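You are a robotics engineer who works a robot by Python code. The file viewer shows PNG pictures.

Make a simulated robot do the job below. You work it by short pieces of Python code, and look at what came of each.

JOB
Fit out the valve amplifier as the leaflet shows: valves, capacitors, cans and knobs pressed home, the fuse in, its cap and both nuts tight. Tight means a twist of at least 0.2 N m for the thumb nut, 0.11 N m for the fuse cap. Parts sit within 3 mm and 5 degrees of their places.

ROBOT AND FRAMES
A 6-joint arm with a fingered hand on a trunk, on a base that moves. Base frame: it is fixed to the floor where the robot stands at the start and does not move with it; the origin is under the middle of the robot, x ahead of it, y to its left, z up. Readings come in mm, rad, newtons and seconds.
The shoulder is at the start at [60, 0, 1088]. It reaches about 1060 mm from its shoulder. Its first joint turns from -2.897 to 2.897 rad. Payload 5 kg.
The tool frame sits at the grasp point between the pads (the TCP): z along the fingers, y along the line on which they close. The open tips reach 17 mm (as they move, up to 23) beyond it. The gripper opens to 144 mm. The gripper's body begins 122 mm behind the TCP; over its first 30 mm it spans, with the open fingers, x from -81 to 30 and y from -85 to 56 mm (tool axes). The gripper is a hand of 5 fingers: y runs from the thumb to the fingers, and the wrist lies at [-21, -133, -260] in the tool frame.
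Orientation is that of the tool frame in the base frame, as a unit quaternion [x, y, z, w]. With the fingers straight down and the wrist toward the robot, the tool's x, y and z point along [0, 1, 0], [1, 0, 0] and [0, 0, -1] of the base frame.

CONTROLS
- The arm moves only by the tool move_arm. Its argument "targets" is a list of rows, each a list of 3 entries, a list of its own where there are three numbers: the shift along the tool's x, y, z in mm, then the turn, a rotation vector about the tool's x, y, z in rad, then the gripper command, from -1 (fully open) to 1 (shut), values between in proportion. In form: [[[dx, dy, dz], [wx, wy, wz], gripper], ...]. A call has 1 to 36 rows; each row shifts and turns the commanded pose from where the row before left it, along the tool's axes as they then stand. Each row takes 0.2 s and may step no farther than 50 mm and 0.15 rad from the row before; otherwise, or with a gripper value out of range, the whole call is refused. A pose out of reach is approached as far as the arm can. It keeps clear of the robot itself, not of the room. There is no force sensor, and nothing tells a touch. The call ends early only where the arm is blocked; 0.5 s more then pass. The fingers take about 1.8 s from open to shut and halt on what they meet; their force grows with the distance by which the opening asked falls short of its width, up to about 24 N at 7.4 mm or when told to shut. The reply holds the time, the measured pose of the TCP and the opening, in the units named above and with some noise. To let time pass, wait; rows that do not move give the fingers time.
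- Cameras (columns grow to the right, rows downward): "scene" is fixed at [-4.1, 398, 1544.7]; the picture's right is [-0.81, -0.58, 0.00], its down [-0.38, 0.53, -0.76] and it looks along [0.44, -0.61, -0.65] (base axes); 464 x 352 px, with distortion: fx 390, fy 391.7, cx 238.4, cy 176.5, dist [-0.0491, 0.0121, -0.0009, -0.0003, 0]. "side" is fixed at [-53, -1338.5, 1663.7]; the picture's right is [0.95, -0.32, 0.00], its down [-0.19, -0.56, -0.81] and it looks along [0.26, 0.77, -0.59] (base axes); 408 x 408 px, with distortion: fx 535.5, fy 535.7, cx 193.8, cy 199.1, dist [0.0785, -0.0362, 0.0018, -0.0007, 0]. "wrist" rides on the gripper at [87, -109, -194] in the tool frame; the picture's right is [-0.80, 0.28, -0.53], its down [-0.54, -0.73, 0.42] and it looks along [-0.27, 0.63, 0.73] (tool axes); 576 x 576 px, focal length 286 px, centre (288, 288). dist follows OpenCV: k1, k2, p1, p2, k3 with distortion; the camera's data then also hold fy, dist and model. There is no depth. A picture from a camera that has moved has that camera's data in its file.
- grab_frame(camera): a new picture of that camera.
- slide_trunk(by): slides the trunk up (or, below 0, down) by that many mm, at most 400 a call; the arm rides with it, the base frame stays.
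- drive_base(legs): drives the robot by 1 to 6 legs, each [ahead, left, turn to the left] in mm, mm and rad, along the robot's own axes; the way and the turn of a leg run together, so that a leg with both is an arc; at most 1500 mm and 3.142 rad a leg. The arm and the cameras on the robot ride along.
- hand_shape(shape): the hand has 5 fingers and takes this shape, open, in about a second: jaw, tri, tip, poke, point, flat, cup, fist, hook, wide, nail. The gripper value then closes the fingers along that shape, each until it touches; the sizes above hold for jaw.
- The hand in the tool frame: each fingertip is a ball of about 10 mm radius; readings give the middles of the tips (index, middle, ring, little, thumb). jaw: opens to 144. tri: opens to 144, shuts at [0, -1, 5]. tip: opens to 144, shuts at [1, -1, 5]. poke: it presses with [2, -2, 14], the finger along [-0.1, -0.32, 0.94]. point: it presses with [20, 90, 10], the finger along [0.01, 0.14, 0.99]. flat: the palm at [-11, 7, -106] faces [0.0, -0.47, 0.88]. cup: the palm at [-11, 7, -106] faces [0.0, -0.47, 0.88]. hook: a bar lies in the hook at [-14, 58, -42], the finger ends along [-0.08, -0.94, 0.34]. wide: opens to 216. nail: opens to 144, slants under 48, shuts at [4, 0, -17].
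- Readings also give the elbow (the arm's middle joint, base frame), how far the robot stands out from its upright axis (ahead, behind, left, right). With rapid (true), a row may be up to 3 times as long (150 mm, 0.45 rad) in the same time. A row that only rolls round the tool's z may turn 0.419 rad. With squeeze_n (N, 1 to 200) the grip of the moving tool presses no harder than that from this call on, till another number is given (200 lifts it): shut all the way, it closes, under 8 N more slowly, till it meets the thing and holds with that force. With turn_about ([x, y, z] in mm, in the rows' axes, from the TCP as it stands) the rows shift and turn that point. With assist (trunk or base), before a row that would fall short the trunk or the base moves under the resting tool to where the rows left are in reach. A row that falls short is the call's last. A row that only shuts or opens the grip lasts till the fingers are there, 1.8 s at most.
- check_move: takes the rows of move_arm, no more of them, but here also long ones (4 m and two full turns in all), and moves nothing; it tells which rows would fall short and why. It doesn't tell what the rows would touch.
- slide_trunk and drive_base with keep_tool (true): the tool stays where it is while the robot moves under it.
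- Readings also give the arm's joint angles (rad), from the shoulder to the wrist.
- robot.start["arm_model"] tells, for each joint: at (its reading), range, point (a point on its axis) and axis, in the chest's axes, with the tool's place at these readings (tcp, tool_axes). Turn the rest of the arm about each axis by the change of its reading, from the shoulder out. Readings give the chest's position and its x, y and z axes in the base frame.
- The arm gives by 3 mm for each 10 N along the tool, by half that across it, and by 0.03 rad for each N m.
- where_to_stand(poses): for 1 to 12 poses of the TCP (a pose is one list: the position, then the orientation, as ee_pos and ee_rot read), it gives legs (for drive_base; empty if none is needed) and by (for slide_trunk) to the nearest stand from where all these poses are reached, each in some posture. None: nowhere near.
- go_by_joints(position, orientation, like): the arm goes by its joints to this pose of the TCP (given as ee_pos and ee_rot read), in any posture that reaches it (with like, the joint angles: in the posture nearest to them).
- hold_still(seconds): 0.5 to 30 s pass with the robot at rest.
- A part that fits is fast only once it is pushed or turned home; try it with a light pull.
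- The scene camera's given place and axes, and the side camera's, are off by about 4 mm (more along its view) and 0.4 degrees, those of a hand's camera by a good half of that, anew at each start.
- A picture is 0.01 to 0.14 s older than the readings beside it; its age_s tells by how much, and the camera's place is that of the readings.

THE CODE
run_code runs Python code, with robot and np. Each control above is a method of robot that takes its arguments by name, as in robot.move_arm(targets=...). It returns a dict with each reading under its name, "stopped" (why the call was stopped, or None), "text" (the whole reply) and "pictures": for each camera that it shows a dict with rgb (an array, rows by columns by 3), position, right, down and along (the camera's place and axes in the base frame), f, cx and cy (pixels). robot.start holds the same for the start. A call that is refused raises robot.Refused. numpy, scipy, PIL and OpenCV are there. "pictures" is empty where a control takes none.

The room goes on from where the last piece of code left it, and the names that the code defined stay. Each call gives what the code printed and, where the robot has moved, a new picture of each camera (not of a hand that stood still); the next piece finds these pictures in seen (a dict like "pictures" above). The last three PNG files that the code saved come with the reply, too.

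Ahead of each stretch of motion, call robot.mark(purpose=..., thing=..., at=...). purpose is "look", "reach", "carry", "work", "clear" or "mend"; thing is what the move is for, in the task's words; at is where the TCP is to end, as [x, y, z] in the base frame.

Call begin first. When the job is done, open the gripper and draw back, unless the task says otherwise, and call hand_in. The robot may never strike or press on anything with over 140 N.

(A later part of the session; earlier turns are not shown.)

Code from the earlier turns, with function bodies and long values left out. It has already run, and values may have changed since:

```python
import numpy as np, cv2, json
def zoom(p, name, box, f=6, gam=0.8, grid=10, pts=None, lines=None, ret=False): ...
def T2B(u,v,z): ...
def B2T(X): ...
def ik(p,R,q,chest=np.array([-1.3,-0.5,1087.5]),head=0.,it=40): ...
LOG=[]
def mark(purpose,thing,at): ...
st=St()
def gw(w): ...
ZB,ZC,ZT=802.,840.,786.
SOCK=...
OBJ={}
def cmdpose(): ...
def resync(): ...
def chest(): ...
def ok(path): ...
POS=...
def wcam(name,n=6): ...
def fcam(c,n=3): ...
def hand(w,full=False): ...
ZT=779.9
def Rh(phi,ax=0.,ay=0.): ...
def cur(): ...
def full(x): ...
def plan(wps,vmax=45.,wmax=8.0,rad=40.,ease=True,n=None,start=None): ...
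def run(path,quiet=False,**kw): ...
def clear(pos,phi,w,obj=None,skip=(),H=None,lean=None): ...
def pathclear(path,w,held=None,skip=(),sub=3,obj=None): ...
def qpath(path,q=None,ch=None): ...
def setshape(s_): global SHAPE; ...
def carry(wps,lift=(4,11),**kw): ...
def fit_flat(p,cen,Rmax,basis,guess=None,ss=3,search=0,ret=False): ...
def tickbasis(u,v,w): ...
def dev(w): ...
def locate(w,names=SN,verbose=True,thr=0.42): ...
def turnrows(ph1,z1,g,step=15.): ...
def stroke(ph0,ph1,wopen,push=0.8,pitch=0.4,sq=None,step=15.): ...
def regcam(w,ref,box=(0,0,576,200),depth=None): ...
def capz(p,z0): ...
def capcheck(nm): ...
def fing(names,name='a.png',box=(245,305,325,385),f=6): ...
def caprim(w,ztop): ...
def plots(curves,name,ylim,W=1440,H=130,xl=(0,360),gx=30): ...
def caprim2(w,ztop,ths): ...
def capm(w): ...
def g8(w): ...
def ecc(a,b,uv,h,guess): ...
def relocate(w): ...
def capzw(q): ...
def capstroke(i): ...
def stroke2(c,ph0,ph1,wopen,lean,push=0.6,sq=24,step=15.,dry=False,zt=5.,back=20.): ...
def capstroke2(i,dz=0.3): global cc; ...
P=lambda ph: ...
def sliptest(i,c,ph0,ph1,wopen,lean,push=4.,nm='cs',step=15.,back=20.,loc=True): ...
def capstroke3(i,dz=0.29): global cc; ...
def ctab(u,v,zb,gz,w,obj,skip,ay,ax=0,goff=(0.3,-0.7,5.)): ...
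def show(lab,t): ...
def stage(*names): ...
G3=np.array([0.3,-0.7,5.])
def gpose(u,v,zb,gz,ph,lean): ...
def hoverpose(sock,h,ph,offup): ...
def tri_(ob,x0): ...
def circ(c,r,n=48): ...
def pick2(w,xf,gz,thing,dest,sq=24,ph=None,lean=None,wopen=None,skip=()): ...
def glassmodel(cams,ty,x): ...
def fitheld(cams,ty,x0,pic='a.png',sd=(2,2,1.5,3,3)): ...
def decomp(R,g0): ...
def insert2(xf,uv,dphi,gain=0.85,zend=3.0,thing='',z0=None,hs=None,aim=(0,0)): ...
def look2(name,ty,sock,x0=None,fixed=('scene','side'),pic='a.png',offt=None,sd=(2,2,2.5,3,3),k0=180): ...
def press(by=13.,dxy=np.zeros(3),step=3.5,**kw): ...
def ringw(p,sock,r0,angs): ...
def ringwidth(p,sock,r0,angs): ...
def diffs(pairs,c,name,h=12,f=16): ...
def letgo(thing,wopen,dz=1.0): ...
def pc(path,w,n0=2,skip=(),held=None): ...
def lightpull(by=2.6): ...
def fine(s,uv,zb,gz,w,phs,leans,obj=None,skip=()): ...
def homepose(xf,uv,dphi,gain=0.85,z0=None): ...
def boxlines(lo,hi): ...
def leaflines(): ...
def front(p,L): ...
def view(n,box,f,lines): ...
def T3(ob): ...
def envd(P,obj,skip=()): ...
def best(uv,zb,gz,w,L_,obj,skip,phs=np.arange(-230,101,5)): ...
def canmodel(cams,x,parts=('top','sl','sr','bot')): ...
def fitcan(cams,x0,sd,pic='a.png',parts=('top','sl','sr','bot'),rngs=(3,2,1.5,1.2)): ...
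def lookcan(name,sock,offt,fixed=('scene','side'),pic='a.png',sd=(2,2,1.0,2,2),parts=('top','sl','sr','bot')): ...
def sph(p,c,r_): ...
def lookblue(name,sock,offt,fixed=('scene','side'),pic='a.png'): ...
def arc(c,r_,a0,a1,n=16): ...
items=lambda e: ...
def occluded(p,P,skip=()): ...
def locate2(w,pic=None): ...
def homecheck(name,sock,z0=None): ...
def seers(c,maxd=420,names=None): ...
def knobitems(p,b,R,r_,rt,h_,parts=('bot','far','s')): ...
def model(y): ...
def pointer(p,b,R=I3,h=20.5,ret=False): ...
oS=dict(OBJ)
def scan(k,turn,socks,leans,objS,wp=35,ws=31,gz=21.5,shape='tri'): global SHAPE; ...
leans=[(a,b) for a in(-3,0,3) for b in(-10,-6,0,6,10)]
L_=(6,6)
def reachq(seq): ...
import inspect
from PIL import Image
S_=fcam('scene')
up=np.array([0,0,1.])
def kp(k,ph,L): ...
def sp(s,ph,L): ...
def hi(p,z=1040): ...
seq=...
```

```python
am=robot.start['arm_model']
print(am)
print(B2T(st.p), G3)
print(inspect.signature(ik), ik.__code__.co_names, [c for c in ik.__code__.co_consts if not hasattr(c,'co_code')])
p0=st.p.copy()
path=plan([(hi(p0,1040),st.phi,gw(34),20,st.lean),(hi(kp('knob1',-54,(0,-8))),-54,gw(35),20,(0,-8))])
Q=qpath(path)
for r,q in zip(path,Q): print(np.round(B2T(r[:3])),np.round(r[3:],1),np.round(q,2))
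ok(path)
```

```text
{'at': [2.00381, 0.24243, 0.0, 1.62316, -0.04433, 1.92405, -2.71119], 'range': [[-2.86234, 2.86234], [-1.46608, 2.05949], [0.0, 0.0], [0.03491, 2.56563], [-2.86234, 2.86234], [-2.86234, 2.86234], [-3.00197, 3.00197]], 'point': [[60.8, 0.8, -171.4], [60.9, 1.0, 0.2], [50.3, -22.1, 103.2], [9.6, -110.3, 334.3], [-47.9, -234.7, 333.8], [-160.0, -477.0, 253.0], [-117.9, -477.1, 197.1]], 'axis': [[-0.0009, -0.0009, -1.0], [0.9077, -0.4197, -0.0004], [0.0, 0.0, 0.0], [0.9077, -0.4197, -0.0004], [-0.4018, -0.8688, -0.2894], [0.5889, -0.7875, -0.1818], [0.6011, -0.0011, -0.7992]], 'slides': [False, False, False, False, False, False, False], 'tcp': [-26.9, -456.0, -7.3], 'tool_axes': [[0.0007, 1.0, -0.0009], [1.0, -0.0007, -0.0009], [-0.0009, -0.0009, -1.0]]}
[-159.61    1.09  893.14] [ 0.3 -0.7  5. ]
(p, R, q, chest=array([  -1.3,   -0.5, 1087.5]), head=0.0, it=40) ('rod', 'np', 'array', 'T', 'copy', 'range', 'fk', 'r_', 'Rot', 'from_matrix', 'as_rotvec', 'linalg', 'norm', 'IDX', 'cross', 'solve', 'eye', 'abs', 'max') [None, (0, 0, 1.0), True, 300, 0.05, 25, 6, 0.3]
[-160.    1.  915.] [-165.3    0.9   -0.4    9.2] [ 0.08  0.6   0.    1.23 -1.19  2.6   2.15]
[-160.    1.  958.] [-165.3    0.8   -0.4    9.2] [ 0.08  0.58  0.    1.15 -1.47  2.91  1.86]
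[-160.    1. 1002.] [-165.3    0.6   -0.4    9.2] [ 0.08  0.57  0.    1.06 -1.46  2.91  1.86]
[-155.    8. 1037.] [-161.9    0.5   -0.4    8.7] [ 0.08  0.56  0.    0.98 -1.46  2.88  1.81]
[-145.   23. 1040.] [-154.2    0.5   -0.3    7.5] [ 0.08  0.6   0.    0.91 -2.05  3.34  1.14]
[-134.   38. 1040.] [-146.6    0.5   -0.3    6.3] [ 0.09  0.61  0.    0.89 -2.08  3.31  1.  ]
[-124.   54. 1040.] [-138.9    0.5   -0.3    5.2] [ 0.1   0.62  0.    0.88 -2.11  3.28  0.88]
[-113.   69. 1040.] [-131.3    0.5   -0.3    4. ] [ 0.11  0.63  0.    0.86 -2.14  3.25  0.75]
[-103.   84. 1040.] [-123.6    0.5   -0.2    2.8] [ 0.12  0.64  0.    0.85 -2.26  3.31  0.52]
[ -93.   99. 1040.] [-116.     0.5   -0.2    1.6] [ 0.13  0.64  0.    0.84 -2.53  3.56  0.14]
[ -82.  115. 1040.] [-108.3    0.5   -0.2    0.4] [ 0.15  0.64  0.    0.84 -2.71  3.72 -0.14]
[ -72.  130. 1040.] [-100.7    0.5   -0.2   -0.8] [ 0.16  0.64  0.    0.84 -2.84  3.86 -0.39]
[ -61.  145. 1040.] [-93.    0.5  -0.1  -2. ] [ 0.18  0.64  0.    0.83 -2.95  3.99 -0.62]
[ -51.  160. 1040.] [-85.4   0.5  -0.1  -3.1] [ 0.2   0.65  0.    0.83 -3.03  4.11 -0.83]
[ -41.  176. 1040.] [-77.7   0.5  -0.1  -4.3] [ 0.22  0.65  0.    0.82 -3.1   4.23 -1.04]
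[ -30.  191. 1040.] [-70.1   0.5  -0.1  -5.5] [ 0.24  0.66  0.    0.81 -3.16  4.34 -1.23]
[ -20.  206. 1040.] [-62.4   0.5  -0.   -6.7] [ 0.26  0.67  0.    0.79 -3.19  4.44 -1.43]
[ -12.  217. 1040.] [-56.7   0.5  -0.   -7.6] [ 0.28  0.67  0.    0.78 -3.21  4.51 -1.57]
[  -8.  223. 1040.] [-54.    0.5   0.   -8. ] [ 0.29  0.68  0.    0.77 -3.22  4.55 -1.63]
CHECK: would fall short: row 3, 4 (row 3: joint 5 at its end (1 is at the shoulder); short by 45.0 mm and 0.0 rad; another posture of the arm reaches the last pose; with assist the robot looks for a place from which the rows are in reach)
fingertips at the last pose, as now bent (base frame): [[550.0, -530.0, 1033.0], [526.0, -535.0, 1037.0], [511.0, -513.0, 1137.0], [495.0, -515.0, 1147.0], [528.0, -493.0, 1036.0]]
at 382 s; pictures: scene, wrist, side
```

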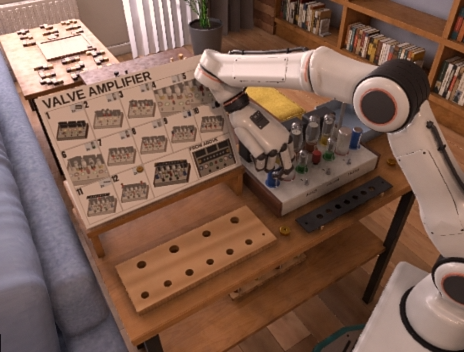

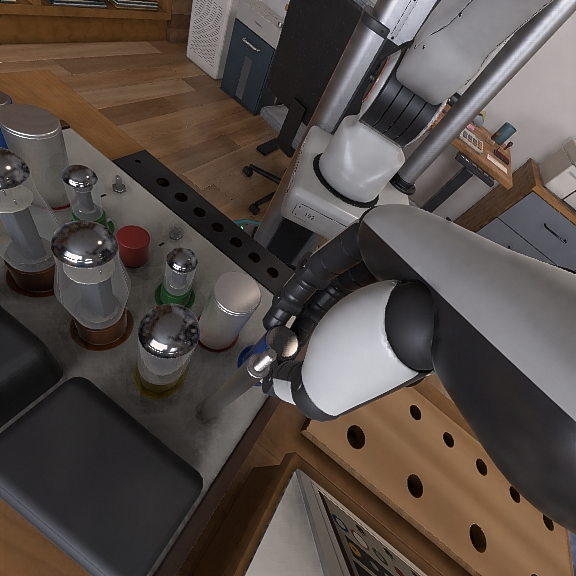

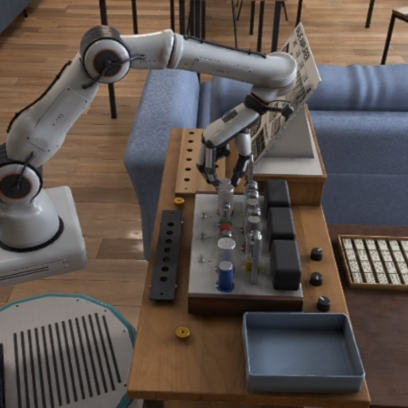

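```python
def qfine(path,sub=8,q=None,start=None):
    c=cur() if start is None else start
    P_=[np.array(c,float)]+[np.array(r,float) for r in path]
    F=[a+(b-a)*t for a,b in zip(P_[:-1],P_[1:]) for t in np.linspace(0,1,sub+1)[1:]]
    Q=np.array(qpath(F,q=q))
    return Q[sub-1::sub],Q
print(cur())
for mid in [((-160,1,945),-165.3,(-0.4,9.25)),]:
  for mid2 in [((-140,-10,1030),-130,(0,0)),((-150,0,1030),-140,(0,-5)),((-150,0,1030),-165,(0,0))]:
    path=plan([(T2B(*mid[0]),mid[1],gw(34),20,mid[2]),(T2B(*mid2[0]),mid2[1],gw(34),30,mid2[2]),(hi(kp('knob1',-54,(0,-8))),-54,gw(35),20,(0,-8))])
    Q,QF=qfine(path)
    print(mid2, 'q5 range',QF[:,5].min().round(2),QF[:,5].max().round(2),'q4',QF[:,4].min().round(2),QF[:,4].max().round(2), 'end',Q[-1].round(2))
    print(ok(path))
```

```text
[ 386.67 -289.53  893.14 -165.3     1.     -0.39    9.25]
((-140, -10, 1030), -130, (0, 0)) q5 range 1.74 2.83 q4 -1.61 -1.11 end [ 0.29  0.68  0.    0.77 -1.15  1.74  0.44]
True
((-150, 0, 1030), -140, (0, -5)) q5 range 1.74 3.38 q4 -2.21 -1.11 end [ 0.29  0.68  0.    0.77 -1.15  1.74  0.44]
CHECK: would fall short: row 4, 5, 6 (row 4: joint 5 at its end (1 is at the shoulder); short by 14.0 mm and 0.07 rad; another posture of the arm reaches the last pose; with assist the robot looks for a place from which the rows are in reach)
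fingertips at the last pose, as now bent (base frame): [[550.0, -529.0, 1033.0], [526.0, -534.0, 1037.0], [511.0, -513.0, 1137.0], [495.0, -515.0, 1147.0], [528.0, -492.0, 1036.0]]
False
((-150, 0, 1030), -165, (0, 0)) q5 range 1.74 3.14 q4 -2.11 -1.11 end [ 0.29  0.68  0.    0.77 -1.15  1.74  0.44]
CHECK: would fall short: row 3, 4, 5 (row 3: joint 5 at its end (1 is at the shoulder); short by 11.0 mm and 0.017 rad; another posture of the arm reaches the last pose; with assist the robot looks for a place from which the rows are in reach)
fingertips at the last pose, as now bent (base frame): [[550.0, -529.0, 1032.0], [526.0, -534.0, 1037.0], [511.0, -513.0, 1137.0], [495.0, -515.0, 1146.0], [529.0, -492.0, 1036.0]]
False
at 382 s; pictures: scene, wrist, side
```

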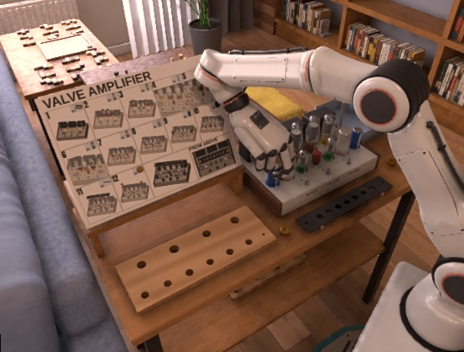

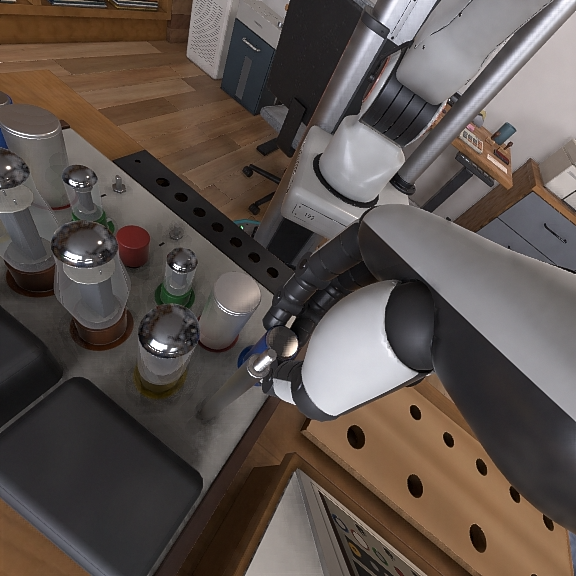

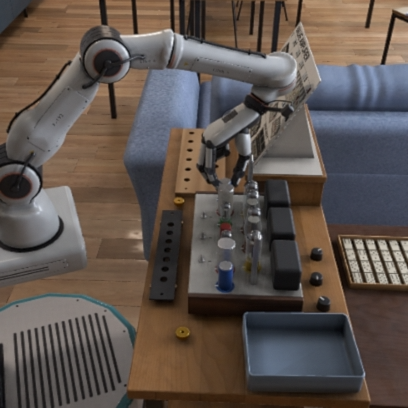

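```python
RNG=np.array(am['range'])
def marg(QF):
    m=np.minimum(QF-RNG[:,0],RNG[:,1]-QF); m[:,2]=9
    i=np.unravel_index(np.argmin(m),m.shape); return round(float(m.min()),2),i[1]
res=[]
hov1=gpose(*POS['knob1'][:2],ZT,21.5+35,-54,(0,-8))
for ph1,L1 in [(-165.3,(-0.4,9.25)),(-160,(0,9))]:
 for uv2 in [(-140,-10),(-150,5),(-130,10)]:
  for ph2 in [-130,-115,-100]:
   for L2 in [(0,0),(0,8)]:
    path=plan([(T2B(-160,1,935),ph1,gw(34),15,L1),(T2B(*uv2,1030),ph2,gw(34),40,L2),(hi(kp('knob1',-54,(0,-8)),1030),-54,gw(35),60,(0,-8)),(hov1,-54,gw(35),20,(0,-8))])
    Q,QF=qfine(path,4)
    print(ph1,uv2,ph2,L2,marg(QF),len(path),pc(path,35,2,('blueL','knob1','table')))
```

```text
-165.3 (-140, -10) -130 (0, 0) (0.06, np.int64(5)) 21 ((13.9, 'canL', 0), (15.5, 'trafo', 18))
-165.3 (-140, -10) -130 (0, 8) (0.13, np.int64(5)) 21 ((13.9, 'canL', 0), (15.5, 'trafo', 18))
-165.3 (-140, -10) -115 (0, 0) (0.15, np.int64(5)) 21 ((13.9, 'canL', 0), (15.5, 'trafo', 18))
-165.3 (-140, -10) -115 (0, 8) (0.16, np.int64(5)) 21 ((13.9, 'canL', 0), (15.5, 'trafo', 18))
-165.3 (-140, -10) -100 (0, 0) (0.17, np.int64(5)) 22 ((13.9, 'canL', 0), (15.5, 'trafo', 19))
-165.3 (-140, -10) -100 (0, 8) (0.17, np.int64(5)) 22 ((13.9, 'canL', 0), (15.5, 'trafo', 19))
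-165.3 (-150, 5) -130 (0, 0) (-0.03, np.int64(5)) 21 ((13.9, 'canL', 0), (15.5, 'trafo', 18))
-165.3 (-150, 5) -130 (0, 8) (0.1, np.int64(5)) 21 ((13.9, 'canL', 0), (15.5, 'trafo', 18))
-165.3 (-150, 5) -115 (0, 0) (0.14, np.int64(5)) 21 ((13.9, 'canL', 0), (15.5, 'trafo', 18))
-165.3 (-150, 5) -115 (0, 8) (0.15, np.int64(5)) 21 ((13.9, 'canL', 0), (15.5, 'trafo', 18))
-165.3 (-150, 5) -100 (0, 0) (0.16, np.int64(5)) 21 ((13.9, 'canL', 0), (15.5, 'trafo', 18))
-165.3 (-150, 5) -100 (0, 8) (0.17, np.int64(5)) 22 ((13.9, 'canL', 0), (15.5, 'trafo', 19))
-165.3 (-130, 10) -130 (0, 0) (0.01, np.int64(5)) 21 ((13.9, 'canL', 0), (15.3, 'post-1', 1))
-165.3 (-130, 10) -130 (0, 8) (0.11, np.int64(5)) 21 ((13.9, 'canL', 0), (15.5, 'trafo', 18))
-165.3 (-130, 10) -115 (0, 0) (0.14, np.int64(5)) 21 ((13.9, 'canL', 0), (15.5, 'trafo', 18))
-165.3 (-130, 10) -115 (0, 8) (0.15, np.int64(5)) 21 ((13.9, 'canL', 0), (15.5, 'trafo', 18))
-165.3 (-130, 10) -100 (0, 0) (0.17, np.int64(5)) 21 ((13.9, 'canL', 0), (15.5, 'trafo', 18))
-165.3 (-130, 10) -100 (0, 8) (0.17, np.int64(5)) 22 ((13.9, 'canL', 0), (15.5, 'trafo', 19))
-160 (-140, -10) -130 (0, 0) (0.09, np.int64(5)) 21 ((12.7, 'canL', 1), (15.3, 'canL', 0))
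-160 (-140, -10) -130 (0, 8) (0.2, np.int64(5)) 21 ((12.7, 'canL', 1), (15.4, 'canL', 0))
-160 (-140, -10) -115 (0, 0) (0.23, np.int64(5)) 21 ((12.7, 'canL', 1), (14.7, 'canL', 0))
-160 (-140, -10) -115 (0, 8) (0.23, np.int64(5)) 21 ((12.7, 'canL', 1), (14.8, 'canL', 0))
-160 (-140, -10) -100 (0, 0) (0.24, np.int64(5)) 21 ((12.7, 'canL', 1), (14.5, 'canL', 0))
-160 (-140, -10) -100 (0, 8) (0.25, np.int64(5)) 21 ((12.7, 'canL', 1), (14.5, 'canL', 0))
-160 (-150, 5) -130 (0, 0) (0.0, np.int64(5)) 21 ((12.7, 'canL', 1), (15.4, 'canL', 0))
-160 (-150, 5) -130 (0, 8) (0.16, np.int64(5)) 21 ((12.7, 'canL', 1), (15.4, 'canL', 0))
-160 (-150, 5) -115 (0, 0) (0.22, np.int64(5)) 21 ((12.7, 'canL', 1), (14.7, 'canL', 0))
-160 (-150, 5) -115 (0, 8) (0.23, np.int64(5)) 21 ((12.7, 'canL', 1), (14.8, 'canL', 0))
-160 (-150, 5) -100 (0, 0) (0.24, np.int64(5)) 21 ((12.7, 'canL', 1), (14.4, 'canL', 0))
-160 (-150, 5) -100 (0, 8) (0.24, np.int64(5)) 21 ((12.7, 'canL', 1), (14.5, 'canL', 0))
-160 (-130, 10) -130 (0, 0) (0.05, np.int64(5)) 21 ((12.7, 'canL', 1), (14.6, 'canL', 0))
-160 (-130, 10) -130 (0, 8) (0.18, np.int64(5)) 21 ((12.7, 'canL', 1), (14.6, 'canL', 0))
-160 (-130, 10) -115 (0, 0) (0.22, np.int64(5)) 21 ((12.7, 'canL', 1), (14.1, 'canL', 0))
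-160 (-130, 10) -115 (0, 8) (0.23, np.int64(5)) 21 ((12.7, 'canL', 1), (14.2, 'canL', 0))
-160 (-130, 10) -100 (0, 0) (0.24, np.int64(5)) 21 ((12.7, 'canL', 1), (13.9, 'canL', 0))
-160 (-130, 10) -100 (0, 8) (0.25, np.int64(5)) 21 ((12.7, 'canL', 1), (14.0, 'canL', 0))
at 382 s; pictures: none, as the robot has not moved
```

```python
pathA=plan([(T2B(-160,1,935),-162,gw(34),15,(-0.2,9.1)),(T2B(-135,5,1030),-110,gw(34),40,(0,5)),(hi(kp('knob1',-54,(0,-8)),1030),-54,gw(35),60,(0,-8)),(hov1,-54,gw(35),20,(0,-8))])
Q,QF=qfine(pathA,4); q=Q[-1]; c=np.array(pathA[-1])
print(q.round(2))
def chain(segs,q,c):
    for nm,wps in segs:
        pth=plan(wps,start=c)
        Q,QF=qfine(pth,4,q=q,start=c)
        print(nm,len(pth),marg(QF),Q[-1].round(2))
        q=Q[-1]; c=np.array(pth[-1])
    return q,c
segs=[]
first=True
for k,pp,Lp,s,ps,Ls in [('knob1',-54,(0,-8),'shaftL',-88.5,(0,-8)),('knob3',47,(0,6),'shaftR',-84,(0,6)),('knob2',48,(6,6),'shaftM',-217.5,(6,6))]:
    if not first: segs.append(('to '+k,[(hi(last[0],1020),last[1],0,40,last[2]),(hi(kp(k,pp,Lp),1020),pp,0,40,Lp),(kp(k,pp,Lp),pp,0,0,Lp)]))
    else: segs.append(('to '+k,[(kp(k,pp,Lp),pp,0,0,Lp)]))
    first=False
    segs.append(('to '+s,[(hi(kp(k,pp,Lp),1020),pp,0,40,Lp),(hi(sp(s,ps,Ls),1020),ps,0,40,Ls),(sp(s,ps,Ls),ps,0,0,Ls)]))
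    last=(sp(s,ps,Ls),ps,Ls)
chain(segs,q,c)
```

```text
[ 0.29  0.7   0.    1.23 -1.06  1.25  0.94]
to knob1 4 (1.2, np.int64(3)) [ 0.29  0.74  0.    1.27 -1.06  1.19  1.01]
to shaftL 16 (0.64, np.int64(3)) [ 0.07  0.19  0.    1.92 -1.1   1.66  1.51]
to knob3 26 (0.03, np.int64(3)) [ 0.86  1.13  0.    0.59  0.16  1.66 -1.9 ]
to shaftR 25 (-1.84, np.int64(3)) [ 0.43  2.19  0.   -1.81 -2.64  3.3  -1.07]
to knob2 25 (-1.84, np.int64(3)) [ 0.74  1.65  0.   -0.43 -1.82  4.09 -3.39]
to shaftM 42 (-1.38, np.int64(5)) [ 0.54  0.41  0.    1.6  -2.29  4.25  1.17]
at 382 s; pictures: none, as the robot has not moved
```

```python
print(chest() if callable(chest) else chest)
ch0=np.array(st.r['chest position'])
def qfine(path,sub=4,q=None,start=None,ch=None):
    c=cur() if start is None else start
    P_=[np.array(c,float)]+[np.array(r,float) for r in path]
    F=[a+(b-a)*t for a,b in zip(P_[:-1],P_[1:]) for t in np.linspace(0,1,sub+1)[1:]]
    Q=np.array(qpath(F,q=q,ch=ch))
    return Q[sub-1::sub],Q
def chain(segs,q,c,ch=None,verbose=True):
    out=[]
    for nm,wps in segs:
        pth=plan(wps,start=c)
        Q,QF=qfine(pth,4,q=q,start=c,ch=ch)
        if verbose: print('  ',nm,len(pth),marg(QF),'q2min',QF[:,1].min().round(2),Q[-1].round(2))
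        q=Q[-1]; c=np.array(pth[-1])
    return q,c
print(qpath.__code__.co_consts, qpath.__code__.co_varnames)
import dis; dis.dis(qpath)
```

```text
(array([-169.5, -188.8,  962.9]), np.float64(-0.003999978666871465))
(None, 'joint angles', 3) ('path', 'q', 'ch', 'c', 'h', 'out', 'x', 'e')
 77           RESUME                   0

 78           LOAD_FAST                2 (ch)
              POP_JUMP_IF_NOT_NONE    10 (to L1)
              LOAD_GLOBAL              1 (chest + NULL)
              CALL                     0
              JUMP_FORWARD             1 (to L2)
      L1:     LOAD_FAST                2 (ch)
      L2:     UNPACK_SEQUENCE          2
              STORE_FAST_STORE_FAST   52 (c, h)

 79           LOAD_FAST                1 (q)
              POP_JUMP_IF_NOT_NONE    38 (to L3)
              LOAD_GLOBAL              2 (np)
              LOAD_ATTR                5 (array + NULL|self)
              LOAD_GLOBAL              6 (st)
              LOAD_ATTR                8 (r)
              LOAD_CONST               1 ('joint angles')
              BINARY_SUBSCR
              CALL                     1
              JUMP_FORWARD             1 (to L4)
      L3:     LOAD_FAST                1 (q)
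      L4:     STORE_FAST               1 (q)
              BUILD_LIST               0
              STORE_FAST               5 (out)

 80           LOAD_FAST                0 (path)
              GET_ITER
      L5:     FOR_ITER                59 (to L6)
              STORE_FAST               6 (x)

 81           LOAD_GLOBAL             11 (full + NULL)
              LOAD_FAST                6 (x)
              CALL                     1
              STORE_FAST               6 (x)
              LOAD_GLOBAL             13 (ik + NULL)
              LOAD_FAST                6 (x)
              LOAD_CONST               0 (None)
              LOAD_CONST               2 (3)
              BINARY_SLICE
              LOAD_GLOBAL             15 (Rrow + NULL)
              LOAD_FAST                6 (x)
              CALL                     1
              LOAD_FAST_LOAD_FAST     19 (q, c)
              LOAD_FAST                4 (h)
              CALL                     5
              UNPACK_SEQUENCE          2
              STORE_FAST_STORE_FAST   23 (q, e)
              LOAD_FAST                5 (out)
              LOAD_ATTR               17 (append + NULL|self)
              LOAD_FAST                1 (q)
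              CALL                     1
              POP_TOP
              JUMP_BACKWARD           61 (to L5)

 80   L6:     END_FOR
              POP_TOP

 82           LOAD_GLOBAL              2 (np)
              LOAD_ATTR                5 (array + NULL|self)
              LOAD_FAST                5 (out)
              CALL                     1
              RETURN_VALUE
at 382 s; pictures: none, as the robot has not moved
```

```python
c0,h0=chest()
q00=np.array(st.r['joint angles'])
def knobsegs(zh=1020):
    segs=[]; last=None
    for k,pp,Lp,s,ps,Ls in [('knob1',-54,(0,-8),'shaftL',-88.5,(0,-8)),('knob3',47,(0,6),'shaftR',-84,(0,6)),('knob2',48,(6,6),'shaftM',-217.5,(6,6))]:
        if last is not None: segs.append(('to '+k,[(hi(last[0],zh),last[1],0,60,last[2]),(hi(kp(k,pp,Lp),zh),pp,0,60,Lp),(kp(k,pp,Lp),pp,0,0,Lp)]))
        else: segs.append(('to '+k,[(T2B(-135,5,1030),-110,0,40,(0,5)),(hi(kp(k,pp,Lp),zh),pp,0,60,Lp),(kp(k,pp,Lp),pp,0,0,Lp)]))
        segs.append(('to '+s,[(hi(kp(k,pp,Lp),zh),pp,0,60,Lp),(hi(sp(s,ps,Ls),zh),ps,0,60,Ls),(sp(s,ps,Ls),ps,0,0,Ls)]))
        last=(sp(s,ps,Ls),ps,Ls)
    Z=(0,0)
    segs.append(('to plate',[(hi(last[0],930),last[1],0,30,last[2]),(T2B(0,-138,900),-180,0,30,Z),(T2B(0,-138,800),-180,0,0,Z)]))
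    segs.append(('to posts',[(T2B(0,-138,1020),-180,0,60,Z),(T2B(0,60,1020),-180,0,30,Z),(T2B(0,60,973),-180,0,0,Z)]))
    segs.append(('to nutR',[(T2B(0,60,1030),-180,0,30,Z),(T2B(247,-85,1000),-90,0,60,Z),(T2B(247,-85,800),-60,0,0,Z)]))
    segs.append(('to postR',[(T2B(247,-85,1030),-60,0,60,Z),(T2B(145,60,1030),60,0,30,Z),(T2B(145,60,985),60,0,0,Z)]))
    segs.append(('turn',[(T2B(145,60,985),-120,0,0,Z)]))
    segs.append(('to nutL',[(T2B(145,60,1030),-120,0,30,Z),(T2B(-204,-124,1000),-90,0,60,Z),(T2B(-204,-124,800),-80,0,0,Z)]))
    segs.append(('to postL',[(T2B(-204,-124,1030),-80,0,60,Z),(T2B(-145,60,1030),60,0,30,Z),(T2B(-145,60,985),60,0,0,Z)]))
    segs.append(('turn',[(T2B(-145,60,985),-120,0,0,Z)]))
    return segs
for by in (100,150,200):
    print('trunk',by)
    c=np.array(cur()); c[2]+=by
    chain(knobsegs(),q00,c,ch=(c0+np.array([0,0,by]),h0))
```

```text
trunk 100
   to knob1 20 (0.37, np.int64(5)) q2min 0.34 [ 0.29  0.87  0.    1.3  -1.1   1.04  1.2 ]
   to shaftL 16 (0.56, np.int64(3)) q2min 0.17 [ 0.07  0.34  0.    2.   -1.04  1.42  1.74]
   to knob3 25 (0.42, np.int64(3)) q2min 0.01 [ 0.86  1.22  0.    0.66  0.26  1.49 -1.94]
   to shaftR 25 (0.26, np.int64(3)) q2min -0.11 [ 0.44  0.14  0.    2.3  -1.23  0.88  1.97]
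   to knob2 25 (0.27, np.int64(3)) q2min -0.11 [ 0.74  1.08  0.    0.9   0.23  1.32 -1.8 ]
   to shaftM 41 (-0.05, np.int64(6)) q2min 0.21 [ 0.54  0.54  0.    1.68 -0.38  1.75  3.05]
   to plate 9 (-0.05, np.int64(6)) q2min 0.35 [ 0.47  0.51  0.    1.95 -0.53  1.58  2.6 ]
   to posts 12 (-0.08, np.int64(5)) q2min 0.22 [ 0.44  0.81  0.    0.97 -1.19  2.69  1.92]
   to nutR 18 (-0.21, np.int64(5)) q2min 0.06 [ 0.95  0.31  0.    2.28 -1.79  0.32  2.02]
   to postR 22 (0.28, np.int64(3)) q2min -0.09 [ 0.96  0.54  0.    1.37  0.19  1.6  -2.32]
   turn 24 (0.63, np.int64(3)) q2min 0.13 [ 0.52  0.53  0.    1.38 -1.17  1.82  1.5 ]
   to nutL 15 (0.36, np.int64(3)) q2min 0.05 [-0.3   0.35  0.    2.21 -1.    1.21  2.21]
   to postL 24 (0.34, np.int64(3)) q2min -0.25 [ 0.48  0.26  0.    1.78  0.44  1.12 -1.86]
   turn 24 (0.51, np.int64(3)) q2min 0.03 [ 0.05  0.6   0.    1.27 -1.19  2.19  1.66]
trunk 150
   to knob1 20 (0.37, np.int64(5)) q2min 0.38 [ 0.29  0.95  0.    1.29 -1.13  0.98  1.29]
   to shaftL 16 (0.55, np.int64(3)) q2min 0.23 [ 0.07  0.44  0.    2.01 -1.03  1.31  1.85]
   to knob3 25 (0.51, np.int64(3)) q2min 0.07 [ 0.86  1.3   0.    0.64  0.29  1.43 -1.95]
   to shaftR 25 (0.25, np.int64(3)) q2min -0.04 [ 0.44  0.26  0.    2.31 -1.34  0.8   2.17]
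   to knob2 25 (0.25, np.int64(3)) q2min -0.05 [ 0.74  1.15  0.    0.89  0.27  1.26 -1.82]
   to shaftM 41 (-0.09, np.int64(6)) q2min 0.25 [ 0.54  0.61  0.    1.69 -0.32  1.63  3.09]
   to plate 9 (-0.09, np.int64(6)) q2min 0.43 [ 0.47  0.61  0.    1.94 -0.49  1.46  2.66]
   to posts 12 (0.28, np.int64(5)) q2min 0.28 [ 0.44  0.84  0.    1.04 -1.    2.46  2.11]
   to nutR 18 (0.25, np.int64(5)) q2min 0.13 [ 0.95  0.44  0.    2.27 -2.19  0.36  2.41]
   to postR 22 (0.28, np.int64(3)) q2min -0.03 [ 0.96  0.59  0.    1.43  0.25  1.5  -2.34]
   turn 24 (0.57, np.int64(3)) q2min 0.2 [ 0.52  0.58  0.    1.44 -1.12  1.7   1.61]
   to nutL 15 (0.37, np.int64(3)) q2min 0.12 [-0.3   0.48  0.    2.2  -1.01  1.11  2.33]
   to postL 24 (0.27, np.int64(3)) q2min -0.19 [ 0.48  0.32  0.    1.83  0.53  1.03 -1.92]
   turn 24 (0.45, np.int64(3)) q2min 0.1 [ 0.05  0.65  0.    1.33 -1.1   2.05  1.79]
trunk 200
   to knob1 20 (0.38, np.int64(5)) q2min 0.43 [ 0.29  1.04  0.    1.26 -1.16  0.94  1.37]
   to shaftL 16 (0.55, np.int64(3)) q2min 0.3 [ 0.07  0.55  0.    2.01 -1.03  1.21  1.96]
   to knob3 25 (0.46, np.int64(3)) q2min 0.14 [ 0.86  1.4   0.    0.57  0.31  1.4  -1.96]
   to shaftR 25 (0.25, np.int64(3)) q2min 0.04 [ 0.44  0.39  0.    2.31 -1.48  0.75  2.38]
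   to knob2 25 (0.25, np.int64(3)) q2min 0.04 [ 0.74  1.24  0.    0.85  0.31  1.21 -1.83]
   to shaftM 41 (-0.12, np.int64(6)) q2min 0.32 [ 0.54  0.7   0.    1.69 -0.27  1.52  3.12]
   to plate 9 (-0.12, np.int64(6)) q2min 0.53 [ 0.47  0.73  0.    1.91 -0.45  1.35  2.7 ]
   to posts 12 (0.3, np.int64(6)) q2min 0.36 [ 0.44  0.89  0.    1.08 -0.88  2.29  2.23]
   to nutR 18 (0.31, np.int64(3)) q2min 0.22 [ 0.95  0.58  0.    2.24 -2.46  0.44  2.65]
   to postR 22 (0.28, np.int64(3)) q2min 0.05 [ 0.96  0.64  0.    1.47  0.3   1.41 -2.37]
   turn 24 (0.53, np.int64(3)) q2min 0.28 [ 0.52  0.64  0.    1.48 -1.09  1.6   1.71]
   to nutL 15 (0.39, np.int64(3)) q2min 0.19 [-0.3   0.61  0.    2.17 -1.04  1.01  2.45]
   to postL 24 (0.21, np.int64(3)) q2min -0.11 [ 0.48  0.39  0.    1.87  0.62  0.94 -2.01]
   turn 24 (0.41, np.int64(3)) q2min 0.19 [ 0.05  0.7   0.    1.37 -1.04  1.92  1.89]
at 382 s; pictures: none, as the robot has not moved
```

```python
dis.dis(scan) if False else None
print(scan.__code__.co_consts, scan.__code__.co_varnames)
hand_=hand
def cl(uv,zb,ph,L,w,obj,skip):
    return clear(gpose(uv[0],uv[1],zb,21.5,ph,L),ph,w,obj=obj,skip=skip,lean=L)
print(cl(POS['knob2'],ZT,48,(6,6),35,OBJ,('knob2','table')))
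PHs=np.arange(-230,101,10)
leans=[(0,0),(0,6),(0,-6),(6,0),(-6,0),(6,6),(-6,6),(6,-6),(-6,-6),(0,12),(0,-12)]
def row(uv,zb,w,obj,skip):
    return np.array([[cl(uv,zb,ph,L,w,obj,skip)[0] for ph in PHs] for L in leans])
np.set_printoptions(linewidth=250)
print(PHs)
for k in ['knob1','knob2','knob3']:
    r_=row(POS[k],ZT,35,OBJ,(k,'table'))
    print(k); print(np.round(r_.max(0)).astype(int)); print(np.round(r_[0]).astype(int))
for s in ['shaftL','shaftM','shaftR']:
    r_=row(SOCK[s],ZC+4,31,OBJ,(s,'chassis'))
    print(s); print(np.round(r_.max(0)).astype(int)); print(np.round(r_[0]).astype(int))
```

```text
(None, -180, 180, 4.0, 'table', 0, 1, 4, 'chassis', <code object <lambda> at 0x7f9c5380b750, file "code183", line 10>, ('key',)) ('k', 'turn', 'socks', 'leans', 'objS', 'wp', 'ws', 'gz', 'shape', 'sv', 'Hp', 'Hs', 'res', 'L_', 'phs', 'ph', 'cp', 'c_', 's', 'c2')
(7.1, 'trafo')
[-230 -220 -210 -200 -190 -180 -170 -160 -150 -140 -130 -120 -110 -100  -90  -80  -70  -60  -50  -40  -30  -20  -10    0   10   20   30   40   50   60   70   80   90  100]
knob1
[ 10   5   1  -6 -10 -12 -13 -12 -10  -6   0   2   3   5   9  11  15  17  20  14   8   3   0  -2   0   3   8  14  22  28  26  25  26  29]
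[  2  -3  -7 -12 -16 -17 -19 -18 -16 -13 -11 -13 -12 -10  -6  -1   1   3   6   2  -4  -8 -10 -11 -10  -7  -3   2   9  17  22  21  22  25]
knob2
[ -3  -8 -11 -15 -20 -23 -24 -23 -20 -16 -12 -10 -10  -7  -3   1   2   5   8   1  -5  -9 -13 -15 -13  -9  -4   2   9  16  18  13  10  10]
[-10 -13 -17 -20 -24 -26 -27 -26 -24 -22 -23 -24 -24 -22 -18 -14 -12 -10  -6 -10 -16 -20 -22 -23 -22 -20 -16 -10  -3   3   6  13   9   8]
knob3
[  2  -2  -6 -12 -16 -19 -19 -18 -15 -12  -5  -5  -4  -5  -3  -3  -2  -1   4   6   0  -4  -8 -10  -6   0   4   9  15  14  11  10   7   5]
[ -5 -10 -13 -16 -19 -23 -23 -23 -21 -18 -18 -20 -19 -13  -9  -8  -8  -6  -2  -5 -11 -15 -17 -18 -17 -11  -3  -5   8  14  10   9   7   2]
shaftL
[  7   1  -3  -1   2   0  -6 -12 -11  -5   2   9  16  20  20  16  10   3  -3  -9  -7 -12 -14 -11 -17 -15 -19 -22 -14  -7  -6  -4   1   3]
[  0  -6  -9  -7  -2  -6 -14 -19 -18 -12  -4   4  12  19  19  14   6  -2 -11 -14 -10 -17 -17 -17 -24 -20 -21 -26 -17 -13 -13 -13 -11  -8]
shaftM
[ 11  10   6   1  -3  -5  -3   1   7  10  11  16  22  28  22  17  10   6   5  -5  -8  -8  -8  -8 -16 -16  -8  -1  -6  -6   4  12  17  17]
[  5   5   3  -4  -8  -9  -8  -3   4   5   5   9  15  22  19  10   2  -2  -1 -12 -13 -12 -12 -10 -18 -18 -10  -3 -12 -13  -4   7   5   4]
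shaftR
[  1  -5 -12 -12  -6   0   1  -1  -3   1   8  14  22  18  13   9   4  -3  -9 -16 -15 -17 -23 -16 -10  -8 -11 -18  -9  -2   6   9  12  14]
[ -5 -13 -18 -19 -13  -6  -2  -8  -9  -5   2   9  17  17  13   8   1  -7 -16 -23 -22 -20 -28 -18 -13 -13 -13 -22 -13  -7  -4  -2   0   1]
at 382 s; pictures: none, as the robot has not moved
```

```python
def qat(pos,ph,L,q,by):
    qq,e=ik(pos,Rh(ph,*L),np.array(q,float),c0+np.array([0,0,by]),h0); return qq,e
OB2=dict(OBJ); OB2['shaftL']=['knob',-80,-53,ZC+4]; OB2['shaftR']=['knob',80,-53,ZC+4]; OB2.pop('knob1'); OB2.pop('knob3')
res=[]
for ph in np.arange(44,76,3.):
  for ax in (-6,-3,0,3,6,9,12):
    for ay in (-9,-6,-3,0,3,6,9,12):
        L=(ax,ay)
        cp=cl(POS['knob2'],ZT,ph,L,35,OBJ,('knob2','table'))
        if cp[0]<4: continue
        for s in ('shaftM','shaftL'):
            cs=cl(SOCK[s],ZC+4,ph-265.5,L,31,OBJ,(s,'chassis'))
            if cs[0]<3: continue
            cs2=cl(SOCK[s],ZC+4,ph-265.5,L,31,OB2,(s,'chassis'))
            qs=[qat(sp(s,ph-265.5,L),ph-265.5,L,[0.54,0.6,0,1.69,-0.32,1.63,3.0],by)[0][6] for by in (50,100,150)]
            res.append((min(cp[0],cs[0]),ph,L,s,cp,cs,cs2,np.round(qs,2)))
res.sort(key=lambda r:-r[0])
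for r in res[:40]: print(r)
```

```text
(9.5, np.float64(47.0), (12, 6), 'shaftM', (9.8, 'chassis'), (9.5, 'greenL'), (9.5, 'greenL'), array([3.12, 3.17, 3.2 ]))
(9.0, np.float64(47.0), (12, 3), 'shaftM', (9.0, 'chassis'), (10.6, 'cap'), (10.6, 'cap'), array([3.08, 3.12, 3.15]))
(9.0, np.float64(50.0), (12, 3), 'shaftM', (10.5, 'chassis'), (9.0, 'cap'), (9.0, 'cap'), array([3.04, 3.08, 3.11]))
(8.4, np.float64(47.0), (9, 6), 'shaftM', (8.8, 'chassis'), (8.4, 'greenL'), (8.4, 'greenL'), array([3.07, 3.12, 3.15]))
(8.3, np.float64(50.0), (12, 6), 'shaftM', (11.3, 'chassis'), (8.3, 'cap'), (8.3, 'cap'), array([3.08, 3.13, 3.16]))
(8.1, np.float64(50.0), (12, 0), 'shaftM', (8.1, 'trafo'), (9.7, 'cap'), (9.7, 'cap'), array([2.99, 3.03, 3.06]))
(8.1, np.float64(53.0), (12, 0), 'shaftM', (9.7, 'trafo'), (8.1, 'cap'), (8.1, 'cap'), array([2.95, 2.99, 3.02]))
(8.0, np.float64(50.0), (9, 3), 'shaftM', (8.3, 'trafo'), (8.0, 'cap'), (8.0, 'cap'), array([2.99, 3.03, 3.07]))
(7.9, np.float64(44.0), (12, 6), 'shaftM', (8.3, 'chassis'), (7.9, 'greenL'), (7.9, 'greenL'), array([3.16, 3.2 , 3.24]))
(7.6, np.float64(44.0), (12, 3), 'shaftM', (7.6, 'chassis'), (11.9, 'greenL'), (11.9, 'greenL'), array([3.12, 3.16, 3.18]))
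(7.4, np.float64(53.0), (12, 3), 'shaftM', (12.1, 'chassis'), (7.4, 'cap'), (7.4, 'cap'), array([3.  , 3.04, 3.08]))
(7.3, np.float64(50.0), (12, 9), 'shaftM', (12.1, 'chassis'), (7.3, 'cap'), (7.3, 'cap'), array([3.12, 3.17, 3.21]))
(7.3, np.float64(56.0), (12, -3), 'shaftM', (8.0, 'trafo'), (7.3, 'cap'), (7.3, 'cap'), array([2.85, 2.89, 2.92]))
(7.1, np.float64(50.0), (9, 6), 'shaftM', (10.4, 'chassis'), (7.1, 'cap'), (7.1, 'cap'), array([3.03, 3.08, 3.12]))
(7.0, np.float64(53.0), (9, 0), 'shaftM', (7.0, 'trafo'), (7.3, 'cap'), (7.3, 'cap'), array([2.9 , 2.94, 2.98]))
(6.9, np.float64(44.0), (9, 6), 'shaftM', (7.3, 'chassis'), (6.9, 'greenL'), (6.9, 'greenL'), array([3.11, 3.15, 3.19]))
(6.7, np.float64(53.0), (12, 6), 'shaftM', (12.9, 'chassis'), (6.7, 'cap'), (6.7, 'cap'), array([3.04, 3.09, 3.13]))
(6.6, np.float64(47.0), (12, 0), 'shaftM', (6.6, 'trafo'), (11.3, 'cap'), (11.3, 'cap'), array([3.03, 3.07, 3.09]))
(6.6, np.float64(56.0), (12, 0), 'shaftM', (11.3, 'trafo'), (6.6, 'cap'), (6.6, 'cap'), array([2.91, 2.95, 2.98]))
(6.5, np.float64(53.0), (12, -3), 'shaftM', (6.5, 'trafo'), (8.8, 'cap'), (8.8, 'cap'), array([2.9 , 2.93, 2.96]))
(6.4, np.float64(47.0), (6, 6), 'shaftM', (6.4, 'trafo'), (7.4, 'greenL'), (7.4, 'greenL'), array([3.02, 3.07, 3.1 ]))
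(6.4, np.float64(47.0), (9, 3), 'shaftM', (6.4, 'trafo'), (9.7, 'cap'), (9.7, 'cap'), array([3.03, 3.07, 3.1 ]))
(6.3, np.float64(53.0), (9, 3), 'shaftM', (10.2, 'trafo'), (6.3, 'cap'), (6.3, 'cap'), array([2.95, 3.  , 3.03]))
(6.1, np.float64(50.0), (9, 9), 'shaftM', (11.2, 'chassis'), (6.1, 'cap'), (6.1, 'cap'), array([3.07, 3.12, 3.16]))
(6.1, np.float64(59.0), (12, -6), 'shaftM', (6.1, 'trafo'), (6.4, 'cap'), (6.4, 'cap'), array([2.75, 2.79, 2.82]))
(6.0, np.float64(50.0), (6, 6), 'shaftM', (8.5, 'trafo'), (6.0, 'cap'), (6.0, 'cap'), array([2.98, 3.03, 3.07]))
(6.0, np.float64(56.0), (12, 3), 'shaftM', (13.7, 'chassis'), (6.0, 'cap'), (6.0, 'cap'), array([2.96, 3.  , 3.04]))
(5.9, np.float64(53.0), (12, 9), 'shaftM', (13.7, 'chassis'), (5.9, 'cap'), (5.9, 'cap'), array([3.09, 3.14, 3.18]))
(5.8, np.float64(59.0), (12, -3), 'shaftM', (9.6, 'trafo'), (5.8, 'cap'), (5.8, 'cap'), array([2.81, 2.85, 2.88]))
(5.7, np.float64(47.0), (12, 9), 'shaftM', (10.5, 'chassis'), (5.7, 'greenL'), (5.7, 'greenL'), array([3.16, 3.21, 3.25]))
(5.6, np.float64(56.0), (9, 0), 'shaftM', (8.8, 'trafo'), (5.6, 'cap'), (5.6, 'cap'), array([2.86, 2.91, 2.94]))
(5.5, np.float64(50.0), (6, 3), 'shaftM', (5.5, 'trafo'), (7.0, 'cap'), (7.0, 'cap'), array([2.94, 2.99, 3.02]))
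(5.5, np.float64(56.0), (9, -3), 'shaftM', (5.5, 'trafo'), (6.5, 'cap'), (6.5, 'cap'), array([2.81, 2.85, 2.88]))
(5.4, np.float64(53.0), (9, 6), 'shaftM', (12.0, 'chassis'), (5.4, 'cap'), (5.4, 'cap'), array([2.99, 3.04, 3.08]))
(5.3, np.float64(56.0), (12, 6), 'shaftM', (14.5, 'chassis'), (5.3, 'cap'), (5.3, 'cap'), array([3.  , 3.05, 3.1 ]))
(5.2, np.float64(50.0), (3, 6), 'shaftM', (5.8, 'trafo'), (5.2, 'cap'), (5.2, 'cap'), array([2.93, 2.98, 3.02]))
(5.2, np.float64(50.0), (9, 0), 'shaftM', (5.2, 'trafo'), (9.0, 'cap'), (9.0, 'cap'), array([2.94, 2.98, 3.01]))
(5.2, np.float64(53.0), (6, 3), 'shaftM', (7.6, 'trafo'), (5.2, 'cap'), (5.2, 'cap'), array([2.9 , 2.95, 2.99]))
(5.2, np.float64(59.0), (12, 0), 'shaftM', (11.7, 'knob1'), (5.2, 'cap'), (5.2, 'cap'), array([2.87, 2.91, 2.95]))
(5.1, np.float64(44.0), (12, 0), 'shaftM', (5.1, 'trafo'), (12.9, 'cap'), (12.9, 'cap'), array([3.07, 3.11, 3.13]))
at 382 s; pictures: none, as the robot has not moved
```

```python
print(pc([np.r_[st.p+up*z,st.phi,gw(36),st.lean] for z in (10,30,60,100,150)],36,0,('blueL',)))
letgo('blue capacitor',36)
mark('clear','blue capacitor',st.p+up*150)
r=robot.slide_trunk(by=150)
LOG.append(r); st.r=r
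print(r['text'])
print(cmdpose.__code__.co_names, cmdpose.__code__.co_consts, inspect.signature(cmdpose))
```

```text
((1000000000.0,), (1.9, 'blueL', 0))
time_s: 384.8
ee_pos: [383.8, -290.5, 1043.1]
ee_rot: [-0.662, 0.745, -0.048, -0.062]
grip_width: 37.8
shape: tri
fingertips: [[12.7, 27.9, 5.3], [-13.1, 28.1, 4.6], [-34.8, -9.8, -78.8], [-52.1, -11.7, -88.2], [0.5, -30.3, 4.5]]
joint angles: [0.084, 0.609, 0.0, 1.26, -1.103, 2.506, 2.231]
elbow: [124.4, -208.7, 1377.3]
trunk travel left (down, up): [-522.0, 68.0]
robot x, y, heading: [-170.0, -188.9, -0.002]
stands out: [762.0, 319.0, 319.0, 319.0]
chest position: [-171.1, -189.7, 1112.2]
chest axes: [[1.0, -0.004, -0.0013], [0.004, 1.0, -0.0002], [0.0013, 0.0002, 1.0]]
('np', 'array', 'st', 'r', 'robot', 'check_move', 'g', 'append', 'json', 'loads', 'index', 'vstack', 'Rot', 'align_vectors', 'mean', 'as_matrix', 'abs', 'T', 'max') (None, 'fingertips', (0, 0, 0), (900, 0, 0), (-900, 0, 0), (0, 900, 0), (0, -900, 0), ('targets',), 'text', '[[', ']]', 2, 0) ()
at 385 s; pictures: scene, wrist, side
```

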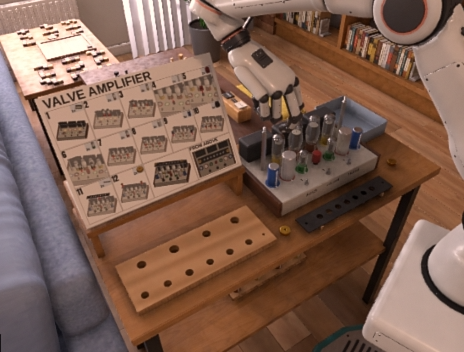

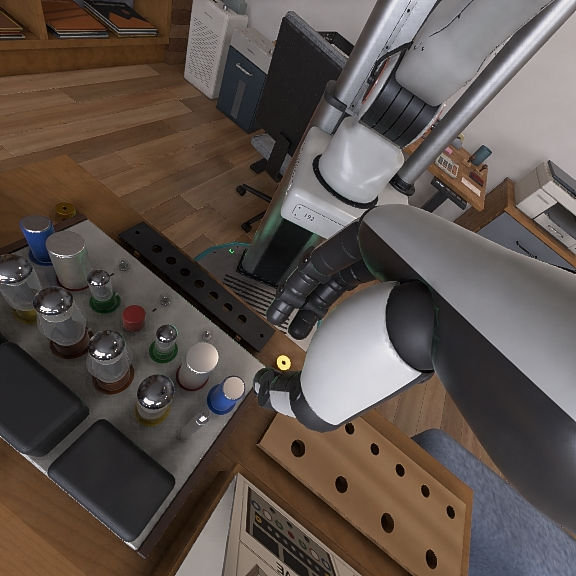

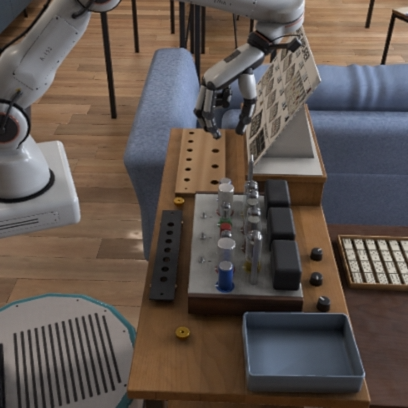

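```python
print('before',st.p,st.phi,st.lean)
resync()
print('after',st.p,st.phi,st.lean, decomp(st.R,(st.phi,*st.lean)) if True else '')
w=wcam('n0')
try:
    locate2(w)
except Exception as e: print(e)
dev(w)
zoom(w,'a.png',(0,180,330,480),f=5,grid=0) 
```

```text
before [ 386.67 -289.53  892.14] -165.30422434353474 [-0.39  9.25]
cmd [-157.71   -1.43 1042.46] -165.53866685928074 1.0156246667490905
after [ 383.63 -290.39 1042.46] -165.53866685928074 [-0.39  9.25] [-165.54   -0.36    9.13]
locate2 11 [ 1.22 -0.91 -0.65 -0.02 -0.01  0.05] [0.31 0.26 0.32]
dev u,v,z [0.36 1.56 0.06] rot [ 0.11  0.19 -0.03]
at 385 s; pictures: scene, wrist, side, a.png
```

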